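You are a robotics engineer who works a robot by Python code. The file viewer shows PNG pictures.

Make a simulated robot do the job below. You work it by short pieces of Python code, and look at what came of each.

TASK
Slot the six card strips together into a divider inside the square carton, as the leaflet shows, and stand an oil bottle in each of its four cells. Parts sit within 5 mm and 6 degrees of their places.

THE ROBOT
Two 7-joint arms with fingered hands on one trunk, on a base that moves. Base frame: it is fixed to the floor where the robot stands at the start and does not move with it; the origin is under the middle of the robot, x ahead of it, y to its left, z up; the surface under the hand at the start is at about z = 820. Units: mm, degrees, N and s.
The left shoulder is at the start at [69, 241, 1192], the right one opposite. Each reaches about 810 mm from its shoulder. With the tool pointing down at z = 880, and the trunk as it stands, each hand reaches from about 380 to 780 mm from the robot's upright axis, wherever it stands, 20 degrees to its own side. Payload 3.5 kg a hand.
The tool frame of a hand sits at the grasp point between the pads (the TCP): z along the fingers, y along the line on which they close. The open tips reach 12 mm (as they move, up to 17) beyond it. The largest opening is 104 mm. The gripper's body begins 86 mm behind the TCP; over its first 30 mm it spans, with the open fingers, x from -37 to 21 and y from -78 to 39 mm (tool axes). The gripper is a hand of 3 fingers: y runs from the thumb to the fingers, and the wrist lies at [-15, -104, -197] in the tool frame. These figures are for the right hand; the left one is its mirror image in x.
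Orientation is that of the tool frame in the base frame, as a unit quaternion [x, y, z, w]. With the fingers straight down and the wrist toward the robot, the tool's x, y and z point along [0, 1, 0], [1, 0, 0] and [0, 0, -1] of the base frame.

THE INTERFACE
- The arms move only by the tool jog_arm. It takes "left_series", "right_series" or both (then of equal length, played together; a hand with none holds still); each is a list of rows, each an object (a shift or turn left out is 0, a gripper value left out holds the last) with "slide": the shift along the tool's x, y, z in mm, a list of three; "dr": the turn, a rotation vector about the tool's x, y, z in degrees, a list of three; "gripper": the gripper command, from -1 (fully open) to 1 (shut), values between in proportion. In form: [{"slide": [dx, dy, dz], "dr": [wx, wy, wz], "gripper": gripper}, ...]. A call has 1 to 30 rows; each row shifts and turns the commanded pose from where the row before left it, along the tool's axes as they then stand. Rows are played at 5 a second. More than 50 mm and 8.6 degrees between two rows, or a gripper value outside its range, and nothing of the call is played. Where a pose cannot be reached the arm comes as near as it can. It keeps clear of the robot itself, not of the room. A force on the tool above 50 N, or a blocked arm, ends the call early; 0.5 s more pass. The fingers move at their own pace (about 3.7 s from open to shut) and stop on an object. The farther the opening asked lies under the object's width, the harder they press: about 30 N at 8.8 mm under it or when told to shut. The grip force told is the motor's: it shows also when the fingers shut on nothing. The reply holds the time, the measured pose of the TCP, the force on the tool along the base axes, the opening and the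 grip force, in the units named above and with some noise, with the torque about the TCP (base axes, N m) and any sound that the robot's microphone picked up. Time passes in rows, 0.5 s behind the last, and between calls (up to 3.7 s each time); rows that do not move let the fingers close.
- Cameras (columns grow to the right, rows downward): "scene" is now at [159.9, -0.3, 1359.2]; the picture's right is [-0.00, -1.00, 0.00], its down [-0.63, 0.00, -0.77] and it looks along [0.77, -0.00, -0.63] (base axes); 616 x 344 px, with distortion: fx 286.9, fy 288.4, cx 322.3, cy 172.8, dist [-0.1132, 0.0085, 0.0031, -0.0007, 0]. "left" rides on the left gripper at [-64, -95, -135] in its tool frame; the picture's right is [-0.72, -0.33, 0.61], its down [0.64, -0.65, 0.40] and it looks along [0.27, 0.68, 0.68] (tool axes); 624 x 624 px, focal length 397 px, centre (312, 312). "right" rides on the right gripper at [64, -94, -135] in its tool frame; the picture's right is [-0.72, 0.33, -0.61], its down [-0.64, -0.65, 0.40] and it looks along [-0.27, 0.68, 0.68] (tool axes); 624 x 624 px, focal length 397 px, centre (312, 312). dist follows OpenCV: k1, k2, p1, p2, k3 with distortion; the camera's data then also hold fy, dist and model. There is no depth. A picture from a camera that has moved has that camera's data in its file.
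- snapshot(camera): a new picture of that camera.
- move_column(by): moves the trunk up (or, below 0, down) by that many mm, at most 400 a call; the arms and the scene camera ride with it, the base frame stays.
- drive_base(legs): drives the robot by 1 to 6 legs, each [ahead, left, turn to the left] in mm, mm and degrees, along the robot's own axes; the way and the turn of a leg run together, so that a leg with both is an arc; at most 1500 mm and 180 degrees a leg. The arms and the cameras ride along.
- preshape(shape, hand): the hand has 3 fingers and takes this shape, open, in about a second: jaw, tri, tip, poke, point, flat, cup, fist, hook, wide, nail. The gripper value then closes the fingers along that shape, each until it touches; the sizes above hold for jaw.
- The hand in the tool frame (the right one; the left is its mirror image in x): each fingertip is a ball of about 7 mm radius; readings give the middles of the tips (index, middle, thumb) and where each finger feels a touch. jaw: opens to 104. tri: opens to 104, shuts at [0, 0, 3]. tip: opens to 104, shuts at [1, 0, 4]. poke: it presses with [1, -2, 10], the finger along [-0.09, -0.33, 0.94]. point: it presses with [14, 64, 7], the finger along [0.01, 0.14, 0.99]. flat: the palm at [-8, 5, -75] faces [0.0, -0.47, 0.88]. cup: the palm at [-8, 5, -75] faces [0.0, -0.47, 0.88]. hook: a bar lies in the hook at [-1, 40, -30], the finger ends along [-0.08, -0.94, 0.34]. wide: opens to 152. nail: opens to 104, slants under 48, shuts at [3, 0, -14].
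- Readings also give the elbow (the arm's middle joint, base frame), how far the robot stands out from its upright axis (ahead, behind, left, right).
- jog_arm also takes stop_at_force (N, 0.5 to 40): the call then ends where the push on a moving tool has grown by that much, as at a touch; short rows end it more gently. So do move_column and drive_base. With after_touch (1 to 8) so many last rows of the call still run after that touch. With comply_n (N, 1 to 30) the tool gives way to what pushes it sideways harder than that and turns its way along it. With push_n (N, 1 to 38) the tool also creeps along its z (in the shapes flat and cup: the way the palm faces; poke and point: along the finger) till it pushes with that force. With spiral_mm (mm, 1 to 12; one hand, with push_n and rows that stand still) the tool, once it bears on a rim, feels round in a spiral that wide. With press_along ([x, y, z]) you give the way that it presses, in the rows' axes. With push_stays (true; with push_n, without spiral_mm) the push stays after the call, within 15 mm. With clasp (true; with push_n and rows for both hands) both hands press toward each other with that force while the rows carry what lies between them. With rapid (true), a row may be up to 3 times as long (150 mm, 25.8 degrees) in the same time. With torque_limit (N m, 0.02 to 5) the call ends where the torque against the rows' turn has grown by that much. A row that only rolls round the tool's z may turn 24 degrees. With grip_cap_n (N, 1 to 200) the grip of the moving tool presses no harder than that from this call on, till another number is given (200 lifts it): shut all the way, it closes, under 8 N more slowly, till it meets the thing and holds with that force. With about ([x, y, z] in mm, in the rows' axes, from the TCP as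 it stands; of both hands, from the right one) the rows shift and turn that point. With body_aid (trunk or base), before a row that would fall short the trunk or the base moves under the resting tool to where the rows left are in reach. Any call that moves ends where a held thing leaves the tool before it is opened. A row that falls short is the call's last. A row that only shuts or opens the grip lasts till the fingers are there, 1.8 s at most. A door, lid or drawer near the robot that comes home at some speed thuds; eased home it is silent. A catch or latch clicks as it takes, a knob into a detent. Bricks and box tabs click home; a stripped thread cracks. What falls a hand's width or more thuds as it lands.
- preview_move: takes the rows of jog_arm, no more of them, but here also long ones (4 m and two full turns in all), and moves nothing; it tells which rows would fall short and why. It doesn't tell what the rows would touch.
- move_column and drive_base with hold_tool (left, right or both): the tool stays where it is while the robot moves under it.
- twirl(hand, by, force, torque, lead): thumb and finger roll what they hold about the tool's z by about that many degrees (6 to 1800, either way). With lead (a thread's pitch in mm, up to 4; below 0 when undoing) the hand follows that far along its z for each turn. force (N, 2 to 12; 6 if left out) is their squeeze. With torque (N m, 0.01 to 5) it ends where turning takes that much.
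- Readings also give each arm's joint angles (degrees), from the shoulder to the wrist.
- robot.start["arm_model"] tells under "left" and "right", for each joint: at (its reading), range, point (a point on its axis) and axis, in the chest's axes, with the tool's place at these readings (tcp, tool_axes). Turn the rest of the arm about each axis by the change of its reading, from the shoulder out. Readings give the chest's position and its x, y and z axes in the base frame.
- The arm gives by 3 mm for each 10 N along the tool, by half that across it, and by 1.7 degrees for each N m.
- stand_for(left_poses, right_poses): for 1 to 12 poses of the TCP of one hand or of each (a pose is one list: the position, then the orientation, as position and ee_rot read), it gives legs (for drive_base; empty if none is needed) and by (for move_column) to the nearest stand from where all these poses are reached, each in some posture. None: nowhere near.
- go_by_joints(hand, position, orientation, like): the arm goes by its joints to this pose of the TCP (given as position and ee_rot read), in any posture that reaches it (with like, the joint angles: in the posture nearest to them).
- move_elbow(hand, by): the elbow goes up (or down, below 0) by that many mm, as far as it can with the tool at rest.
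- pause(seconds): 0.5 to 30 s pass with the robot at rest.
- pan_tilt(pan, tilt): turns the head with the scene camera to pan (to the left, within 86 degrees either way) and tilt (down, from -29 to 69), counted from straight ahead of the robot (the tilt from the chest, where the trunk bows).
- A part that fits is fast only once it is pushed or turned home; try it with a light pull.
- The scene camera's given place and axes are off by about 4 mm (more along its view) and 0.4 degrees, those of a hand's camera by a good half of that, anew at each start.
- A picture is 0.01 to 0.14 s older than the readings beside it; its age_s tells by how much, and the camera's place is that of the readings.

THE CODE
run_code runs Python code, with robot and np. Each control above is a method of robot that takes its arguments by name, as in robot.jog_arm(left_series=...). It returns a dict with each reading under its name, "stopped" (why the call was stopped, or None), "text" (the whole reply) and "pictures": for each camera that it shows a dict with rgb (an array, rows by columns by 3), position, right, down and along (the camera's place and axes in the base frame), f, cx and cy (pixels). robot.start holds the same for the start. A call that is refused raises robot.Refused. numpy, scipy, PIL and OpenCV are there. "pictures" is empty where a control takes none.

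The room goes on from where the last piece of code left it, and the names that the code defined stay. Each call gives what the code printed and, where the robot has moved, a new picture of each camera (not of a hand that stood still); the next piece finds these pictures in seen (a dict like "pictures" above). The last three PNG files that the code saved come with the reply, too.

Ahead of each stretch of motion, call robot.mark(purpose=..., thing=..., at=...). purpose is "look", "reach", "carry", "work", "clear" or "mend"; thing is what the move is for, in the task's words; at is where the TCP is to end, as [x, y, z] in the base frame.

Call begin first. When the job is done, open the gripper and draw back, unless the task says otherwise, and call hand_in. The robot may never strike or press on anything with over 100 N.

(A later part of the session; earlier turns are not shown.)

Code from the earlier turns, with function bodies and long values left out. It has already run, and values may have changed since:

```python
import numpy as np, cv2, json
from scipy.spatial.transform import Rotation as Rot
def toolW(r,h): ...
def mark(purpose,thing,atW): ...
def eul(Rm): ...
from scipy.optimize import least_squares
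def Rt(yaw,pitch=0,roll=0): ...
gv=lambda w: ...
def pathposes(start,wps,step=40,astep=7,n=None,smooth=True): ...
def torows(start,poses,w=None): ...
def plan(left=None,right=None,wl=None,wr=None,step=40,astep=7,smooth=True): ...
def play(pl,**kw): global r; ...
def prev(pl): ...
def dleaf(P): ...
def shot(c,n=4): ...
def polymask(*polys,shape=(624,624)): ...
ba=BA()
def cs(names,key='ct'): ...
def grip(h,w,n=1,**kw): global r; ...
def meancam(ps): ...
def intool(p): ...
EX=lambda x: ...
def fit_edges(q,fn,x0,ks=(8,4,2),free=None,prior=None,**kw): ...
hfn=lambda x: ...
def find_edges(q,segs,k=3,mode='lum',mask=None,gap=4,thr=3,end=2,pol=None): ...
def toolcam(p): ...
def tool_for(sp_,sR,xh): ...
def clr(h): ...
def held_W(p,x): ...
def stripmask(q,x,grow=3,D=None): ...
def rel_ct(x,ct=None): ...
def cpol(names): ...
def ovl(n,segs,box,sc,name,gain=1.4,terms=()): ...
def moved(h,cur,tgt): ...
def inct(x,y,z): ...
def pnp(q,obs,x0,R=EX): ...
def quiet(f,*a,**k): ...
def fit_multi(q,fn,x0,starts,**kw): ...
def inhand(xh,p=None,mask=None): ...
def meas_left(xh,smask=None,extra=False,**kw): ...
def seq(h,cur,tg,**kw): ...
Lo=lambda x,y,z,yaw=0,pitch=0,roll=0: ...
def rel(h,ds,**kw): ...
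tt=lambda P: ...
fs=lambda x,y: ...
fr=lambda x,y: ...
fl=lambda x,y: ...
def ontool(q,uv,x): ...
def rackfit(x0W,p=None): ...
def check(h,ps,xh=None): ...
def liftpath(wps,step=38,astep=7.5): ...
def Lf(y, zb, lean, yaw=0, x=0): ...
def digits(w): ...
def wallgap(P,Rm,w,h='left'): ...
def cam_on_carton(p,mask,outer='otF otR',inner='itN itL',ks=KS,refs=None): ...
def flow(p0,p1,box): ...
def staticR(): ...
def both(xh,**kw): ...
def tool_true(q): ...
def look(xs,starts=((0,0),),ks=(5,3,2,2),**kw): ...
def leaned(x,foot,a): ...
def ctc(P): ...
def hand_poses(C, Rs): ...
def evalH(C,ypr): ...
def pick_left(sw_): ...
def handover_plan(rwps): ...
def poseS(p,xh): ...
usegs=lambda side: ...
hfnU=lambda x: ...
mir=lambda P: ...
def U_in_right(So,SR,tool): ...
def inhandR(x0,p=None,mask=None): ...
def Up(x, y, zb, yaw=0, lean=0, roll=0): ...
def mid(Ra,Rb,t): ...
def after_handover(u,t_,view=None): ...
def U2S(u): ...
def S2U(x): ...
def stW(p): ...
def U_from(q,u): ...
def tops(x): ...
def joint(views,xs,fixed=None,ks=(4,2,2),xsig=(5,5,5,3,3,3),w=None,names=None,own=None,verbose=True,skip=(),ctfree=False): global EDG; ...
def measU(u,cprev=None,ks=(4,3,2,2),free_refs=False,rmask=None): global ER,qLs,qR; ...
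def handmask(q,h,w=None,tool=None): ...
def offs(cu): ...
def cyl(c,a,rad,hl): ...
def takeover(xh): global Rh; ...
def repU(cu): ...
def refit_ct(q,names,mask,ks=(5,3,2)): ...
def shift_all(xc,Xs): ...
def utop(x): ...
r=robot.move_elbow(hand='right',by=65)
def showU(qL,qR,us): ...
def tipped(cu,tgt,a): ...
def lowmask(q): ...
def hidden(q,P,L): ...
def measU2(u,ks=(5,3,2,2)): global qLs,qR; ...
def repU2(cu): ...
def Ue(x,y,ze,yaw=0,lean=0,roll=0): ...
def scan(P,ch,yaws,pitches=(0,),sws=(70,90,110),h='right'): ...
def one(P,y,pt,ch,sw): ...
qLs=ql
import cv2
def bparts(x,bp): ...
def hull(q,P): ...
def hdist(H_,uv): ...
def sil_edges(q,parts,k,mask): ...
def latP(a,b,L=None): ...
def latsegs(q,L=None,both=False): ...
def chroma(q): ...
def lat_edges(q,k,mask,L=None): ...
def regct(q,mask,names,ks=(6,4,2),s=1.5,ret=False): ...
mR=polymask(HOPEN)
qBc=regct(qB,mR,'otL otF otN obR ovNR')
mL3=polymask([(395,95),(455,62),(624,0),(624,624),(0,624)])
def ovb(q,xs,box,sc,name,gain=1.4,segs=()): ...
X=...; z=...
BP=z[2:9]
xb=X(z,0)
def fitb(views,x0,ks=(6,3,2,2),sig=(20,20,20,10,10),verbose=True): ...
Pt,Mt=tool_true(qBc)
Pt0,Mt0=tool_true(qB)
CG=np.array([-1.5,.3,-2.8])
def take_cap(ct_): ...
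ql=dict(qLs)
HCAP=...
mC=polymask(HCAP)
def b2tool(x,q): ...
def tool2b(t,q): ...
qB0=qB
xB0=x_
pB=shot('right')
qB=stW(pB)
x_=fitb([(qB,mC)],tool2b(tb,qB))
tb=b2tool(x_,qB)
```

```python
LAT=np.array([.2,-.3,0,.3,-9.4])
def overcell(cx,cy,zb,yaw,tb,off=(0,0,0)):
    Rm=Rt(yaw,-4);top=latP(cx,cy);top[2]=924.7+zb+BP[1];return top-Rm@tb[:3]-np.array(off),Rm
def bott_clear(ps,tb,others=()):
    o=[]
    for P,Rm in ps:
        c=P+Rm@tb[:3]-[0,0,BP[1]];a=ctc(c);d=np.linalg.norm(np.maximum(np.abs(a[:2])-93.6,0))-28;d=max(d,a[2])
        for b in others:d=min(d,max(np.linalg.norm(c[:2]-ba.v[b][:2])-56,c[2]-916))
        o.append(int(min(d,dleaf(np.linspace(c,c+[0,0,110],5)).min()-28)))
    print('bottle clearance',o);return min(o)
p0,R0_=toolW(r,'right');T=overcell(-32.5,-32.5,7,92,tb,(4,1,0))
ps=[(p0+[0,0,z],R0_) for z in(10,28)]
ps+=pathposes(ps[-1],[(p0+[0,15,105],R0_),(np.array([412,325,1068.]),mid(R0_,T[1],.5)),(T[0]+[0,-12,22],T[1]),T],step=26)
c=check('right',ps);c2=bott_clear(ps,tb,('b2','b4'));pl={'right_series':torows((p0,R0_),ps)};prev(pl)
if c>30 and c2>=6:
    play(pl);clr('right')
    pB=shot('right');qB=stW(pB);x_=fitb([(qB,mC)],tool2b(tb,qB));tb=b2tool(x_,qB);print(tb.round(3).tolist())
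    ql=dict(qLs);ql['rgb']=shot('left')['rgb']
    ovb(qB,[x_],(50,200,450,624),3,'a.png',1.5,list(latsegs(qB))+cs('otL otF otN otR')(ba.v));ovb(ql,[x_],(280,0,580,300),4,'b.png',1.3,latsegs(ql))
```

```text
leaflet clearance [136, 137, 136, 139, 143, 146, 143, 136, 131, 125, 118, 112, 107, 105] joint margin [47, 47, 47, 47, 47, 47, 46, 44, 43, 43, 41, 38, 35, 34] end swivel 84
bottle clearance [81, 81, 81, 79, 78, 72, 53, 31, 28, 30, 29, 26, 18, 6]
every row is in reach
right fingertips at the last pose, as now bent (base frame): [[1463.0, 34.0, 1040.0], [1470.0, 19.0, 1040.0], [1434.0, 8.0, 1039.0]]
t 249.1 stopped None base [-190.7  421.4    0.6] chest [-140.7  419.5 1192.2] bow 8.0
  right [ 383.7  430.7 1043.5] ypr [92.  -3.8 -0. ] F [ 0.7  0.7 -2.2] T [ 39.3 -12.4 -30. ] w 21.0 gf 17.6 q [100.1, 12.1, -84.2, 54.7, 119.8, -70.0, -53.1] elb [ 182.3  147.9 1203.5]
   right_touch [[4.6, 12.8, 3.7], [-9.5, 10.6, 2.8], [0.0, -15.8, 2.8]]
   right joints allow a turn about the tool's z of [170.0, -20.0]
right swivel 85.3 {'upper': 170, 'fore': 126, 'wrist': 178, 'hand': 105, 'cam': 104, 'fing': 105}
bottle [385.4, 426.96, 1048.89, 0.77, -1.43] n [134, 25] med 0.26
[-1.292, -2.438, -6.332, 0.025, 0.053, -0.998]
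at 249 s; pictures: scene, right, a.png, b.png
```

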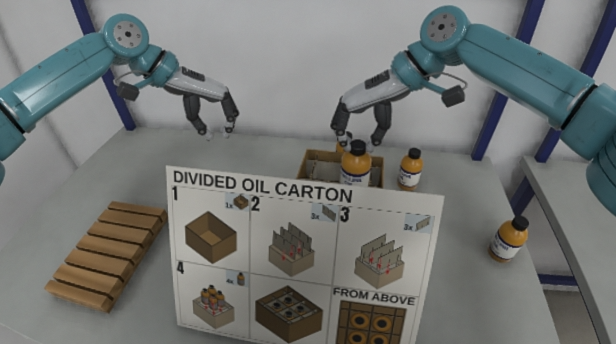

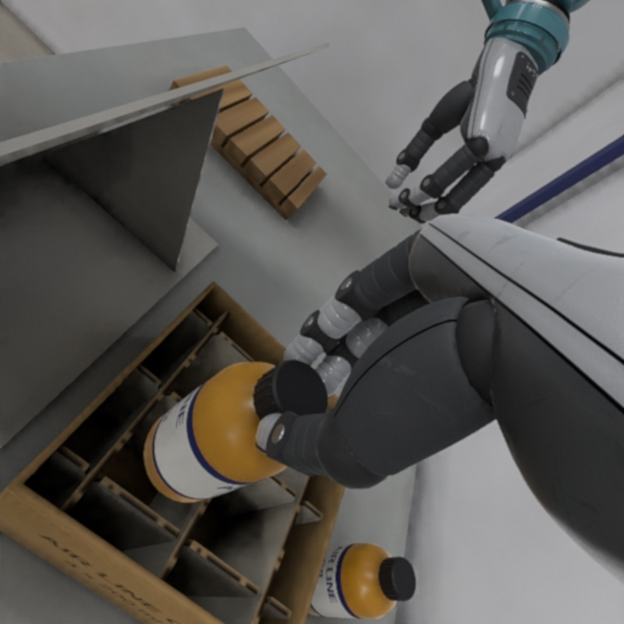

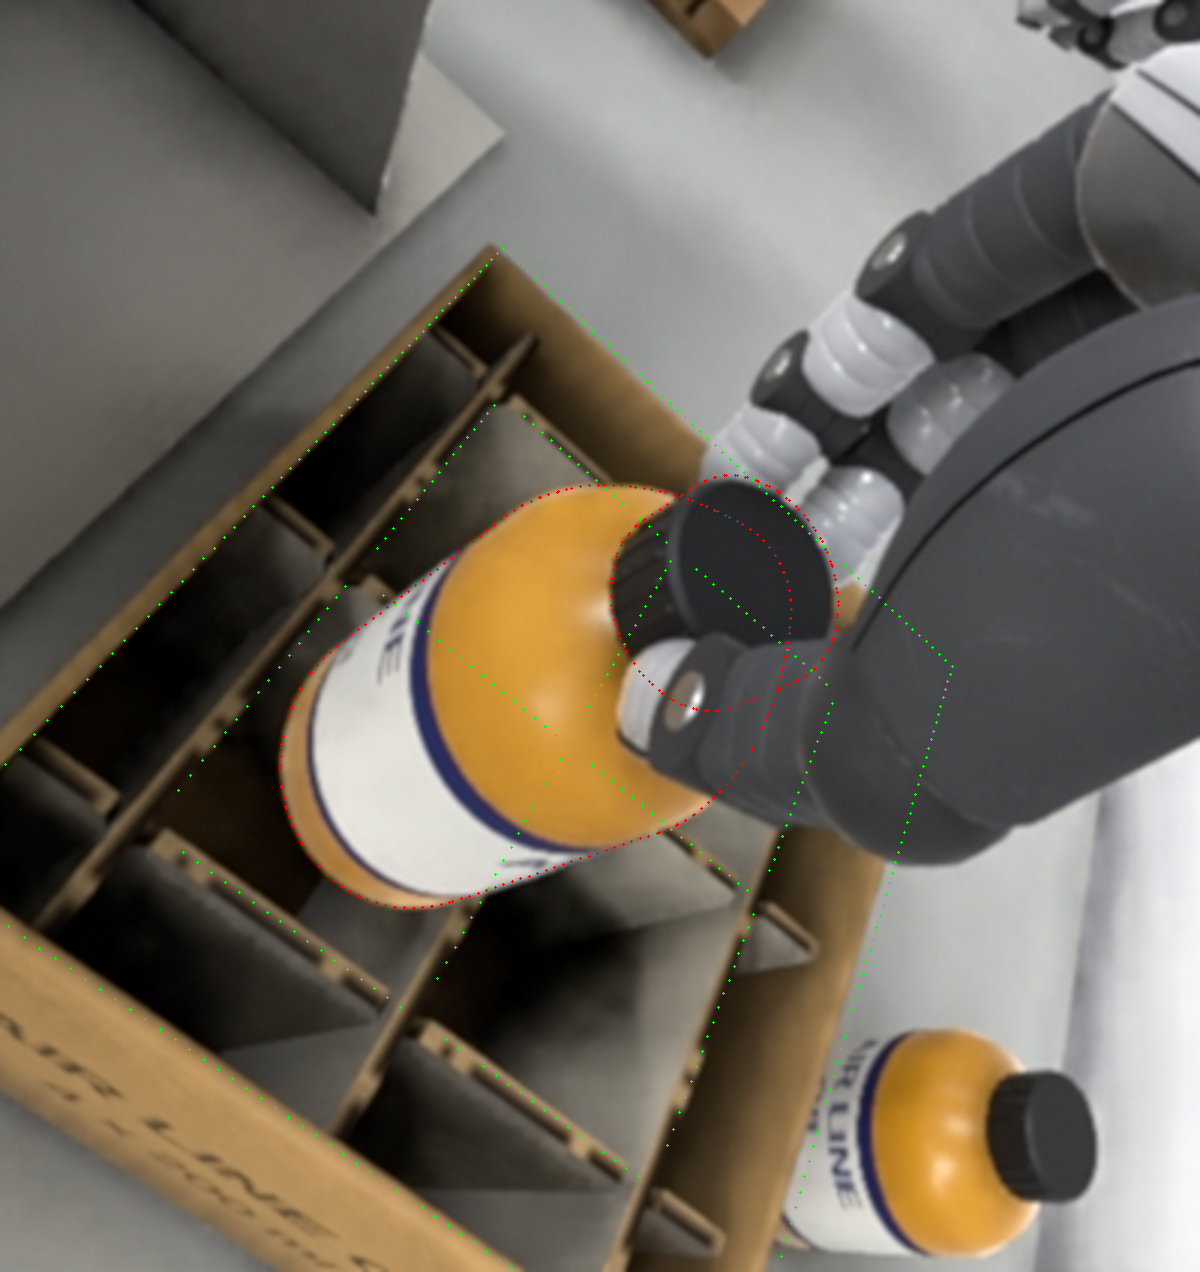

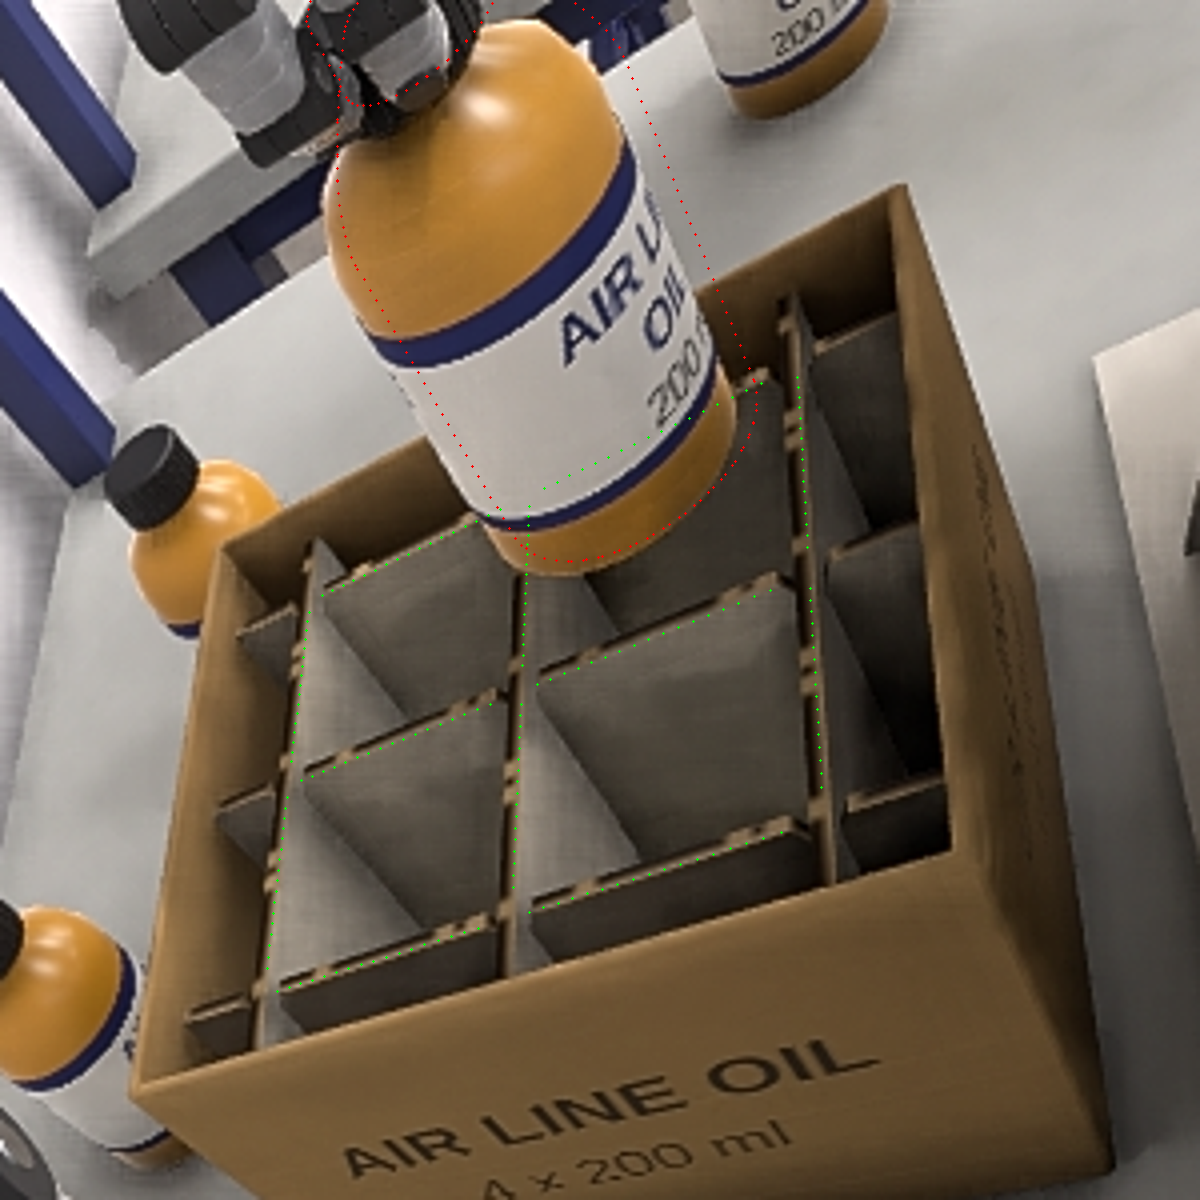

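```python
def bmask(q,xs,grow=5):
    m=np.zeros(q['rgb'].shape[:2],np.uint8)
    for x in xs:
        for P in bparts(x,BP):cv2.fillPoly(m,[hull(q,P)[0].astype(np.int32)],1)
    return cv2.dilate(m,np.ones((2*grow+1,)*2,np.uint8))>0
def foot(x):return x[:3]-Rot.from_rotvec(np.radians([x[3],x[4],0])).apply([0,0,BP[1]])
def inhandB(qB,tb,ks=(6,3,2,2)):
    x=fitb([(qB,mC)],tool2b(np.r_[tb[:2],tbz,tb[3:]],qB),ks=ks,sig=(5,5,.03,10,10));return x,b2tool(x,qB)
tbz=-3.6
x_,tb=inhandB(qB,tb);print(tb.round(3).tolist(),r['right_fingertips'])
qBc=regct(qB,mC|bmask(qB,[x_]),'otL otF otN',ks=(8,5,3,2));xb=tool2b(tb,qBc);print('right view: top',ctc(xb[:3]),'foot',ctc(foot(xb)),'cell',ctc(latP(-32.5,-32.5)))
mLh=polymask([(280,0),(404,0),(395,28),(368,40),(280,60)])
x2=fitb([(qBc,mC),(ql,mLh)],xb,ks=(5,3,2));print('both: top',ctc(x2[:3]),'foot',ctc(foot(x2)))
ovb(qBc,[xb],(0,260,400,624),3,'a.png',1.5,list(latsegs(qBc))+cs('otL otF otN otR')(ba.v));ovb(ql,[xb],(280,0,580,300),4,'b.png',1.3,latsegs(ql))
```

```text
bottle [386.26, 428.95, 1046.16, 0.18, -1.22] n [131, 25] med 0.47
[-2.219, -0.662, -3.487, 0.021, 0.063, -0.998] [[5.5, 17.1, 4.2], [-11.8, 14.7, 3.8], [-0.2, -21.0, 2.9]]
view [1.71, 3.22, 3.94, 0.36, 0.06, -0.21] n 109 84 med 0.57
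right view: top [-33.4 -31.5 119.1] foot [-30.9 -30.5   3.3] cell [-32.3 -33.   -9.4]
bottle [388.94, 428.33, 1047.93, 1.34, -1.63] n [132, 25, 111, 0] med 0.34
both: top [-34.5 -34.5 123.2] foot [-31.3 -31.7   7.4]
at 249 s; pictures: a.png, b.png
```

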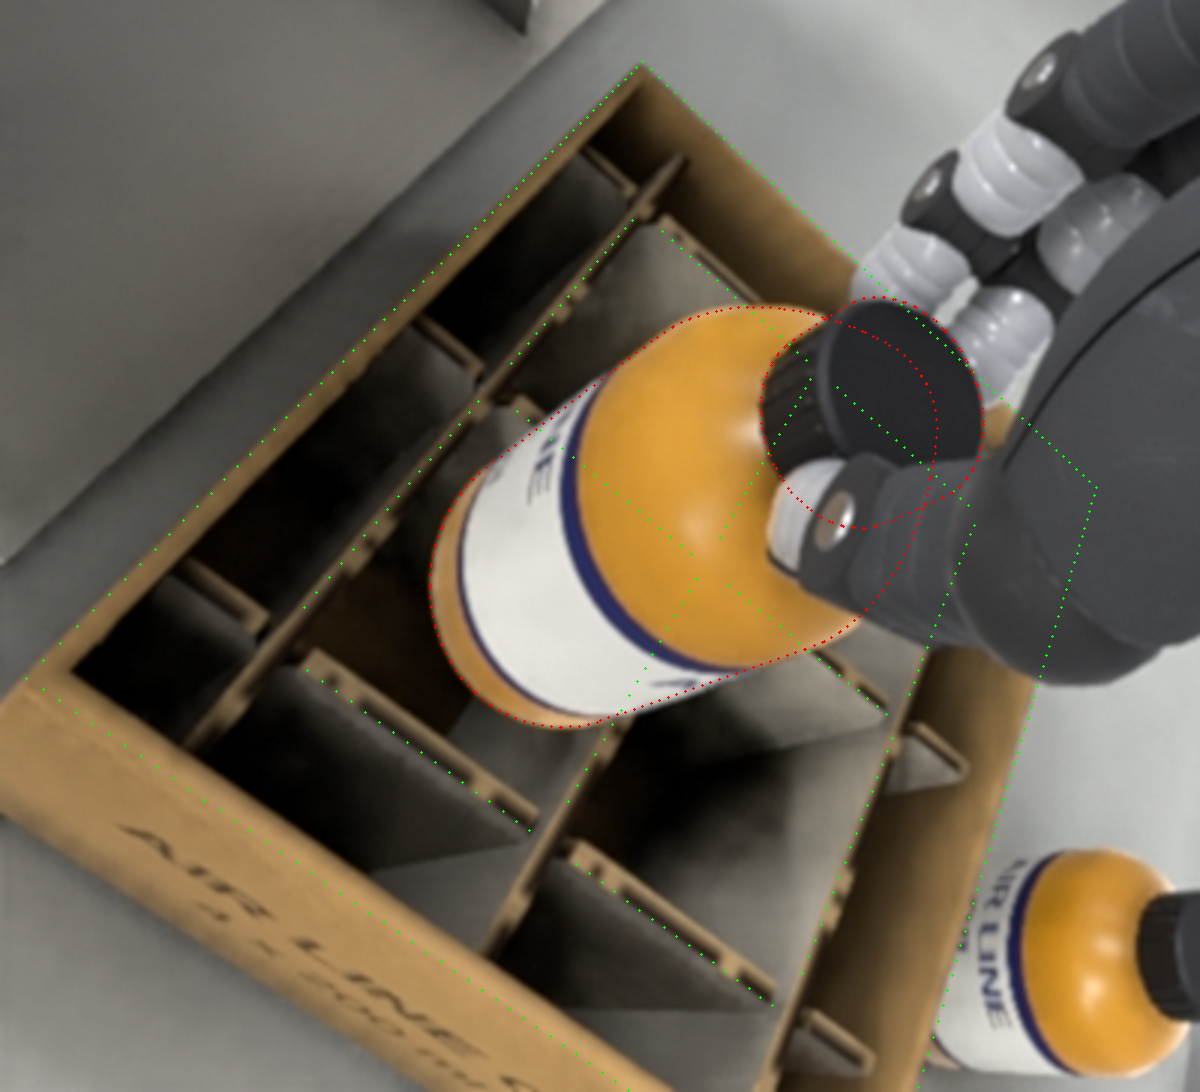

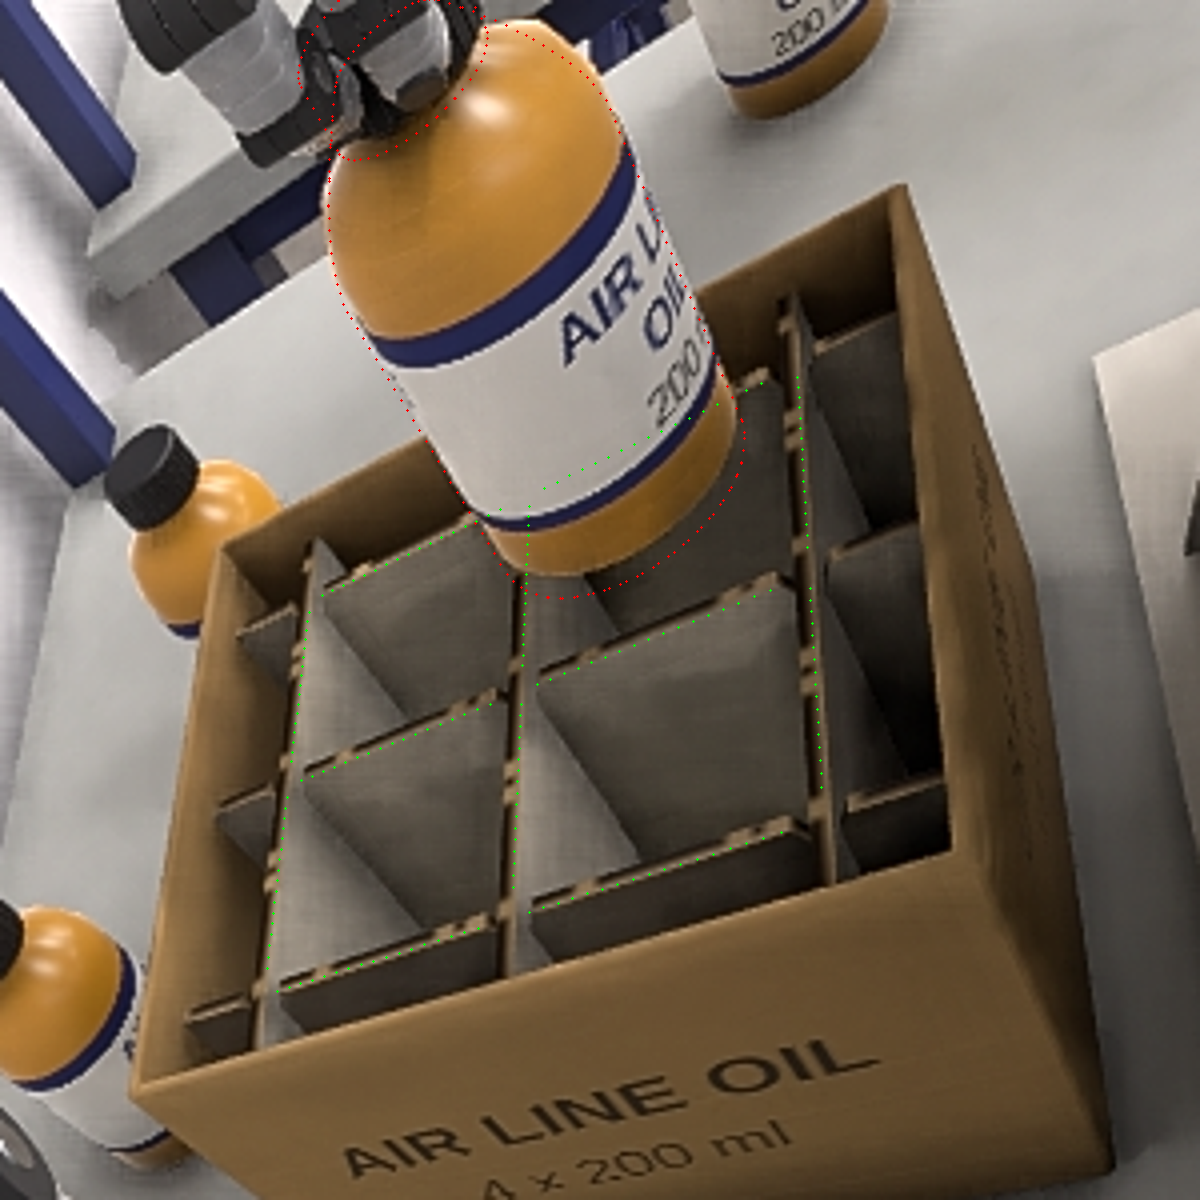

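```python
z=np.r_[x2,BP]
for k in(3,2,2):
    E=[(q,sil_edges(q,bparts(z[:5],z[5:]),k,m)) for q,m in((qBc,mC),(ql,mLh))]
    o=least_squares(lambda z:np.r_[np.concatenate([hdist(hull(q,P),uv) for q,e in E for P,uv in zip(bparts(z[:5],z[5:]),e) if len(uv)]),(z[5:]-BP)/[2,3,5,5,.5,1,1]],z,loss='soft_l1',f_scale=.3,jac='3-point');z=o.x
    print(z.round(2).tolist(),len(o.fun),np.median(np.abs(o.fun)).round(2))
BP0=BP;BP=z[5:];x2=z[:5];print('top',ctc(x2[:3]),'foot',ctc(foot(x2)),b2tool(x2,qBc).round(3).tolist())
xx=fitb([(qB0,mC)],xB0);print(b2tool(xx,qB0).round(3).tolist(),foot(xx))
ovb(qBc,[x2],(100,330,360,530),4,'a.png',1.5);ovb(ql,[x2],(340,0,500,170),6,'b.png',1.3,latsegs(ql))
```

```text
[389.5, 430.08, 1045.27, 0.26, -1.3, 28.17, 112.67, 76.33, 32.4, 1.27, 15.11, 14.78] 283 0.31
[389.42, 429.92, 1045.45, 0.36, -1.34, 28.18, 112.94, 76.53, 32.24, 1.26, 15.07, 14.77] 281 0.3
[389.43, 429.91, 1045.46, 0.36, -1.33, 28.19, 112.9, 76.32, 32.09, 1.28, 15.09, 14.75] 280 0.27
top [-34.1 -32.9 120.7] foot [-31.5 -32.1   7.8] [-1.473, -1.965, -5.173, 0.021, 0.064, -0.998]
bottle [428.62, 240.97, 916.48, 1.43, -3.03] n [96, 26] med 0.66
[-1.259, -1.795, -4.512, 0.044, 0.028, -0.999] [434.6 243.8 803.8]
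at 249 s; pictures: a.png, b.png
```

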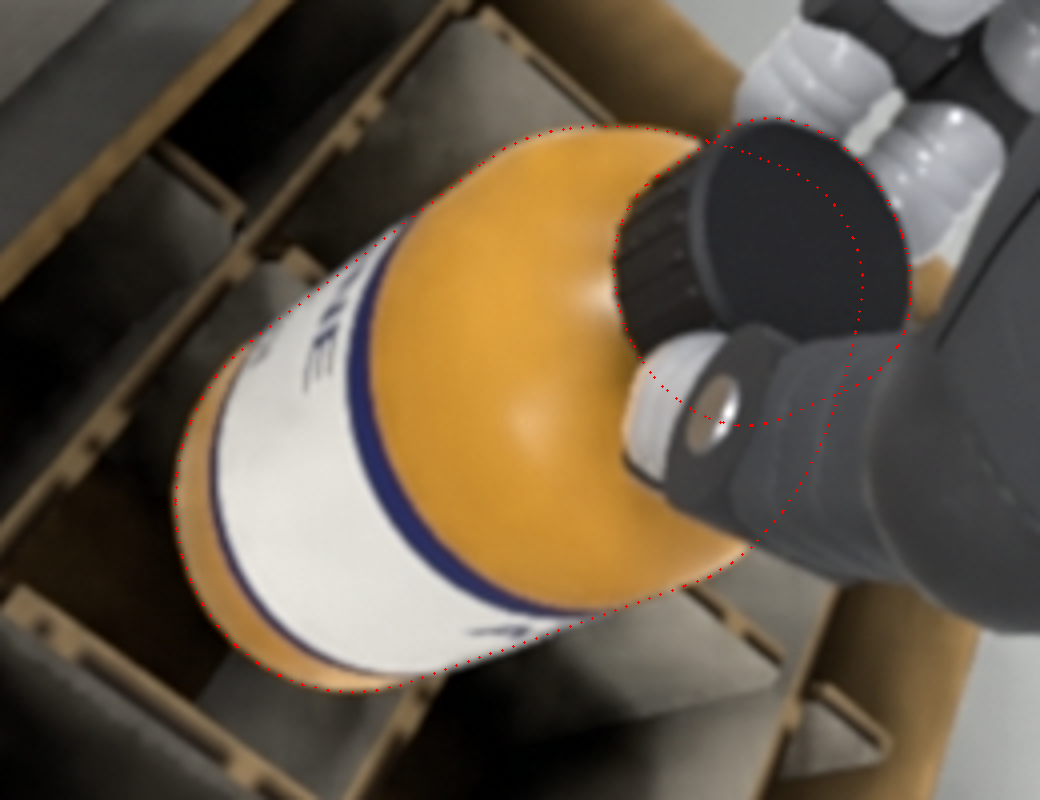

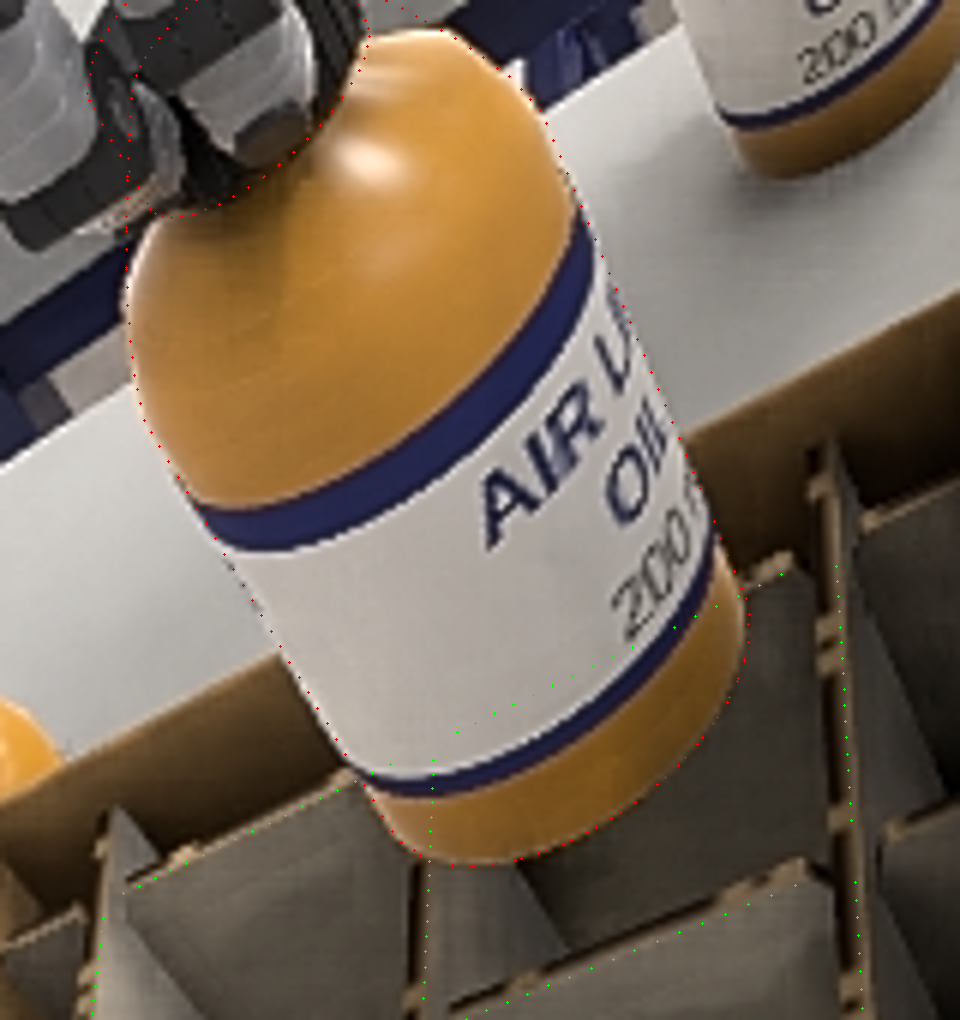

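```python
def lower_poses(x,cell,zs):
    P,Rm=toolW(r,'right');D=Rot.from_rotvec(-np.radians([x[3],x[4],0])).as_matrix();out=[]
    for zb in zs:
        t=latP(*cell);t[2]=924.7+zb+BP[1];out.append((t+D@(P-x[:3]),D@Rm))
    return out
ps=lower_poses(x2,(-32.5,-32.5),(-3,-14,-35,-60,-85,-108,-119))
if check('right',ps)>25:
    play({'right_series':torows(toolW(r,'right'),ps)},stop_at_force=2);clr('right');print(ps[-1][0],r['right_fingertips'])
    ql=dict(qLs);ql['rgb']=shot('left')['rgb'];ovl(ql,[],(360,40,520,200),6,'b.png',1.3)
```

```text
leaflet clearance [99, 90, 75, 61, 51, 48, 47] joint margin [33, 33, 33, 33, 33, 32, 32] end swivel 85
t 254.5 stopped None base [-190.7  421.4    0.6] chest [-140.8  419.6 1192.3] bow 8.0
  right [384.9 430.6 916.8] ypr [91.9 -3.8  0.9] F [ 0.2  0.2 -0.6] T [19.  11.8 10. ] w 20.2 gf 18.1 q [87.3, 9.7, -85.7, 49.1, 116.4, -62.9, -62.2] elb [ 176.2  156.8 1134.3]
   right_touch [[6.3, 12.6, 4.5], [-9.5, 10.6, 4.7], [-0.2, -16.0, 2.7]]
   right joints allow a turn about the tool's z of [40.0, -10.0]
right swivel 83.5 {'upper': 127, 'fore': 47, 'wrist': 109, 'hand': 107, 'cam': 50, 'fing': 130}
[385.4 430.6 916.8] [[6.9, 16.6, 4.0], [-11.4, 15.7, 3.5], [1.1, -21.7, 3.0]]
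at 255 s; pictures: scene, right, b.png
```

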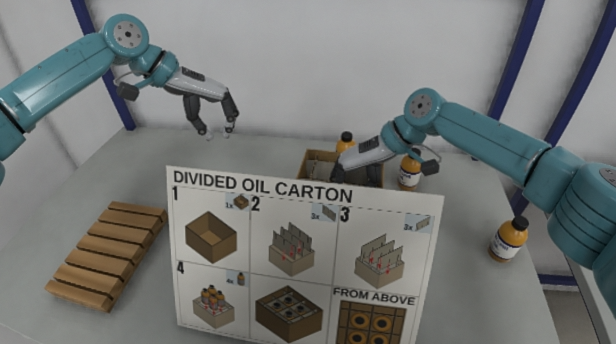

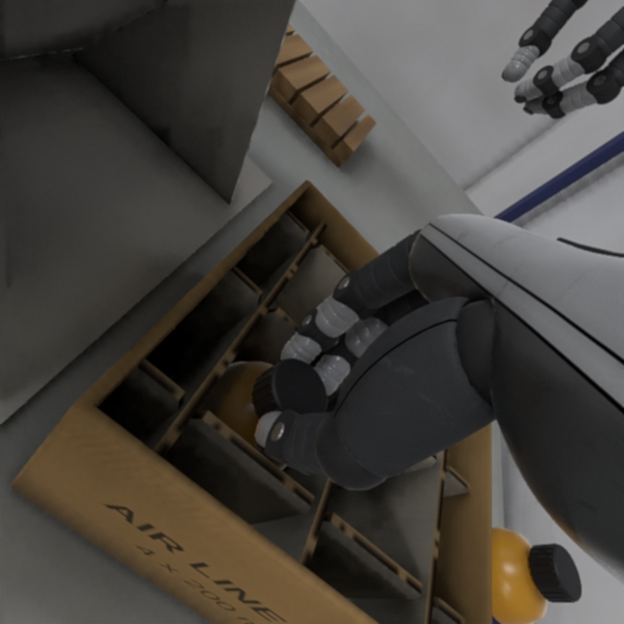

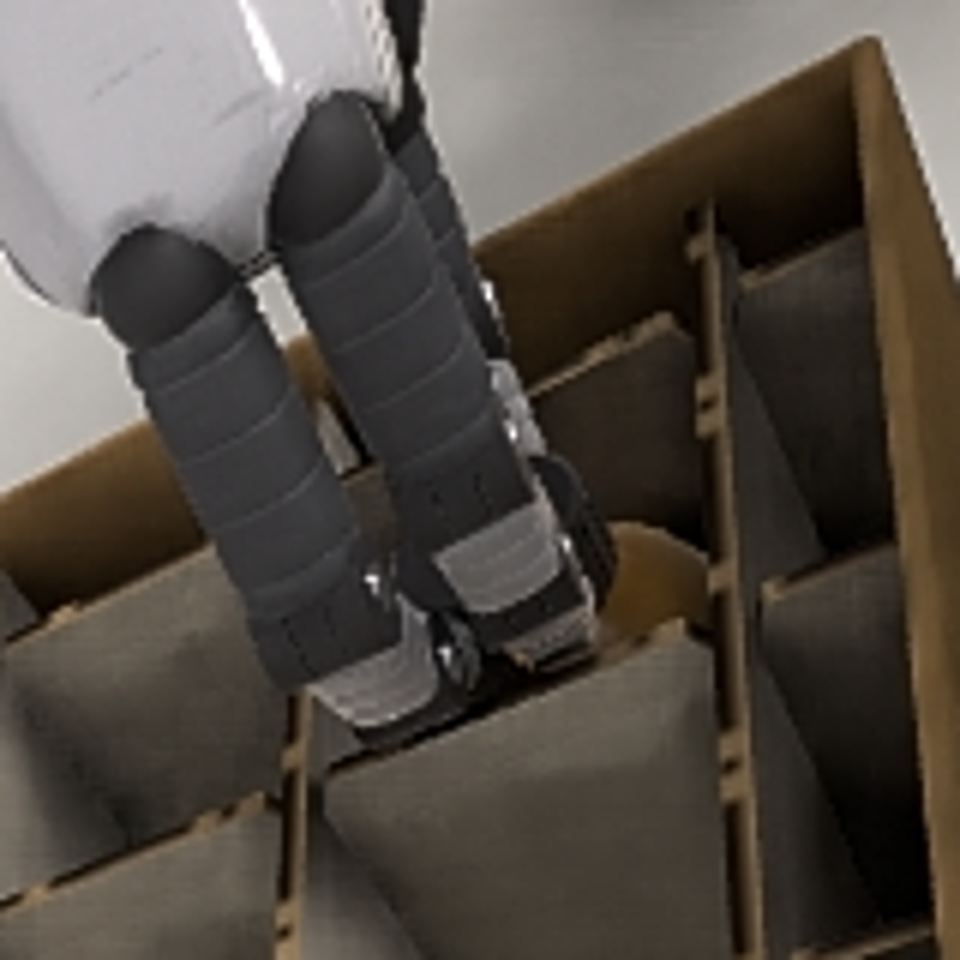

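```python
def release_path(wps,step=30,w=46):
    p0,R0_=toolW(r,'right');y=R0_[:,1]*[1,1,0]
    ps=[(p0-y*a+[0,0,b],R0_) for a,b in((.4,.3),(1.2,1.2),(1.6,3.5),(1.6,10),(1.6,22),(1.6,38))]
    ps+=pathposes(ps[-1],wps,step=step,astep=7);rows=torows((p0,R0_),ps)
    for i,row in enumerate(rows):row['gripper']=gv(31 if i<6 else w)
    return ps,rows
p0,R0_=toolW(r,'right');Rb4=Rt(62,-4);g4=np.array([359,84,950.])
ps,rows=release_path([(p0+[2,-30,62],R0_),(np.array([378,230,985.]),mid(R0_,Rb4,.4)),(g4+[2,18,22],mid(R0_,Rb4,.95)),(g4,Rb4)],step=36)
if check('right',ps)>30:
    mark('clear','oil bottle',ps[5][0]);play({'right_series':rows[:6]})
    ql=dict(qLs);ql['rgb']=shot('left')['rgb'];ovl(ql,list(latsegs(ql))+cs('otF otR itN otN itL obL obN')(ba.v),(290,0,580,290),4,'b.png',1.3)
```

```text
leaflet clearance [47, 48, 47, 47, 47, 51, 55, 61, 71, 88, 92, 97, 110, 127, 148, 172, 197, 207] joint margin [33, 33, 33, 33, 34, 34, 36, 41, 46, 46, 46, 45, 45, 46, 46, 46, 45, 45] end swivel 89
t 257.1 stopped None base [-190.7  421.4    0.6] chest [-140.6  419.9 1192.5] bow 7.9
  right [385.8 429.3 955.9] ypr [91.9 -3.7  0.9] F [-0.5 -0.4  0.1] T [ 39.3 -12.4  10. ] w 32.6 gf 0.1 q [91.6, 11.1, -86.5, 51.9, 118.4, -64.5, -59.2] elb [ 181.8  151.1 1160.1]
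   right joints allow a turn about the tool's z of [160.0, -10.0]
at 257 s; pictures: scene, right, b.png
```

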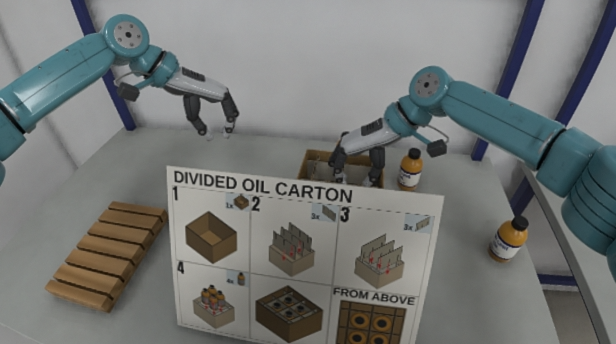

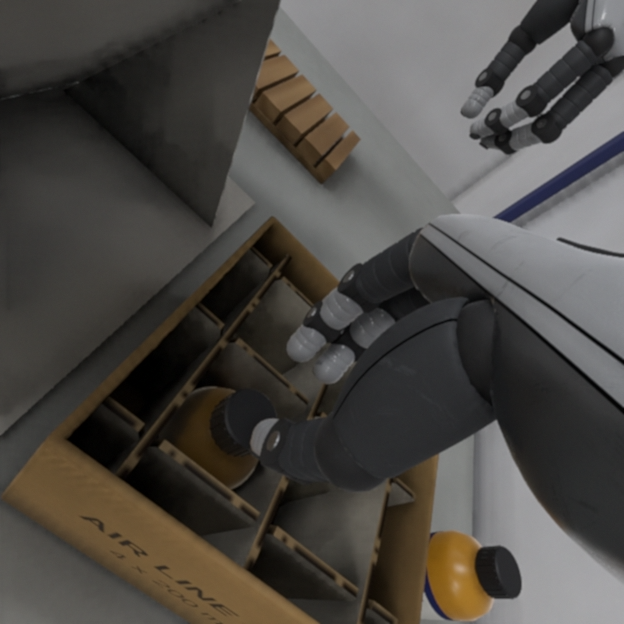

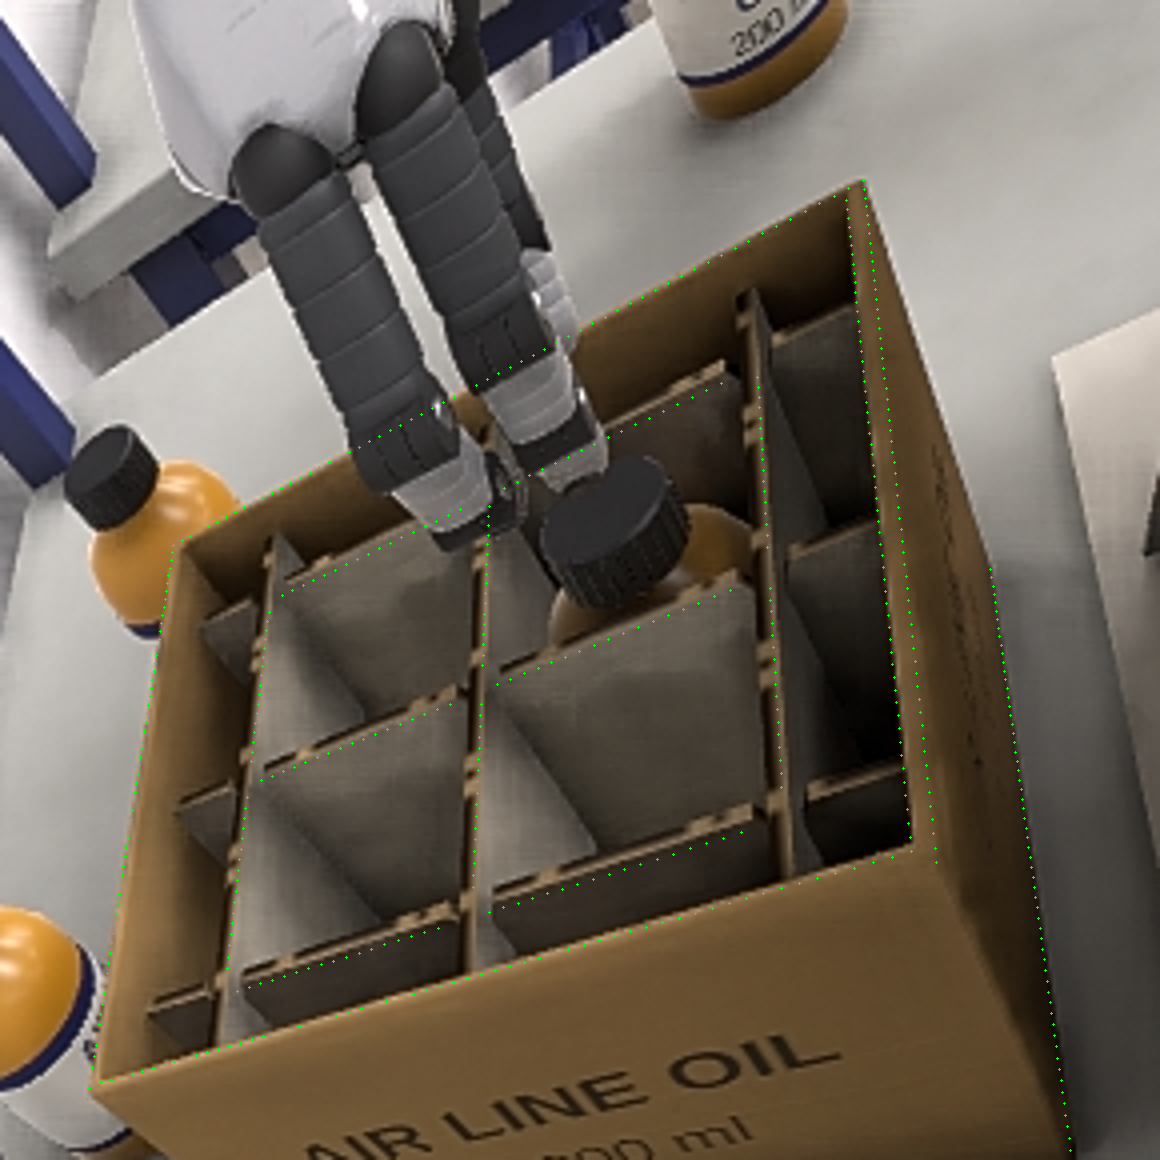

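```python
Rv2=shot('right')
mark('reach','oil bottle',np.r_[g4[:2],914]);play({'right_series':rows[6:]},grip_cap_n=15)
pB=shot('right');qB=stW(pB)
x_=fitb([(qB,mR)],np.r_[361,83,915,0,0],ks=(10,6,3,2),sig=(20,20,1,.01,.01));tb=b2tool(x_,qB);print(tb.round(2).tolist())
ovb(qB,[x_],(80,330,340,560),4,'a.png',1.5)
ql=dict(qLs);ql['rgb']=shot('left')['rgb'];ovl(ql,list(latsegs(ql))+cs('otF otR itN otN itL obL obN')(ba.v),(310,30,540,280),5.5,'b.png',1.5)
```

```text
t 260.0 stopped None base [-190.7  421.4    0.6] chest [-140.6  420.  1192.3] bow 7.9
  right [359.7  84.  951. ] ypr [62.  -4.   0.1] F [-0.2 -0.3 -0.7] T [ 8.5 -5.2 40. ] w 45.4 gf 0.0 q [87.9, 62.4, -84.6, 77.5, 119.9, -59.7, -57.2] elb [  44.6  -74.7 1165.6]
   right joints allow a turn about the tool's z of [230.0, -60.0]
bottle [369.19, 87.92, 907.22, -0.0, -0.0] n [81, 37] med 0.76
[-4.78, 4.33, 44.06, 0.0, 0.07, -1.0]
at 260 s; pictures: scene, right, a.png, b.png
```

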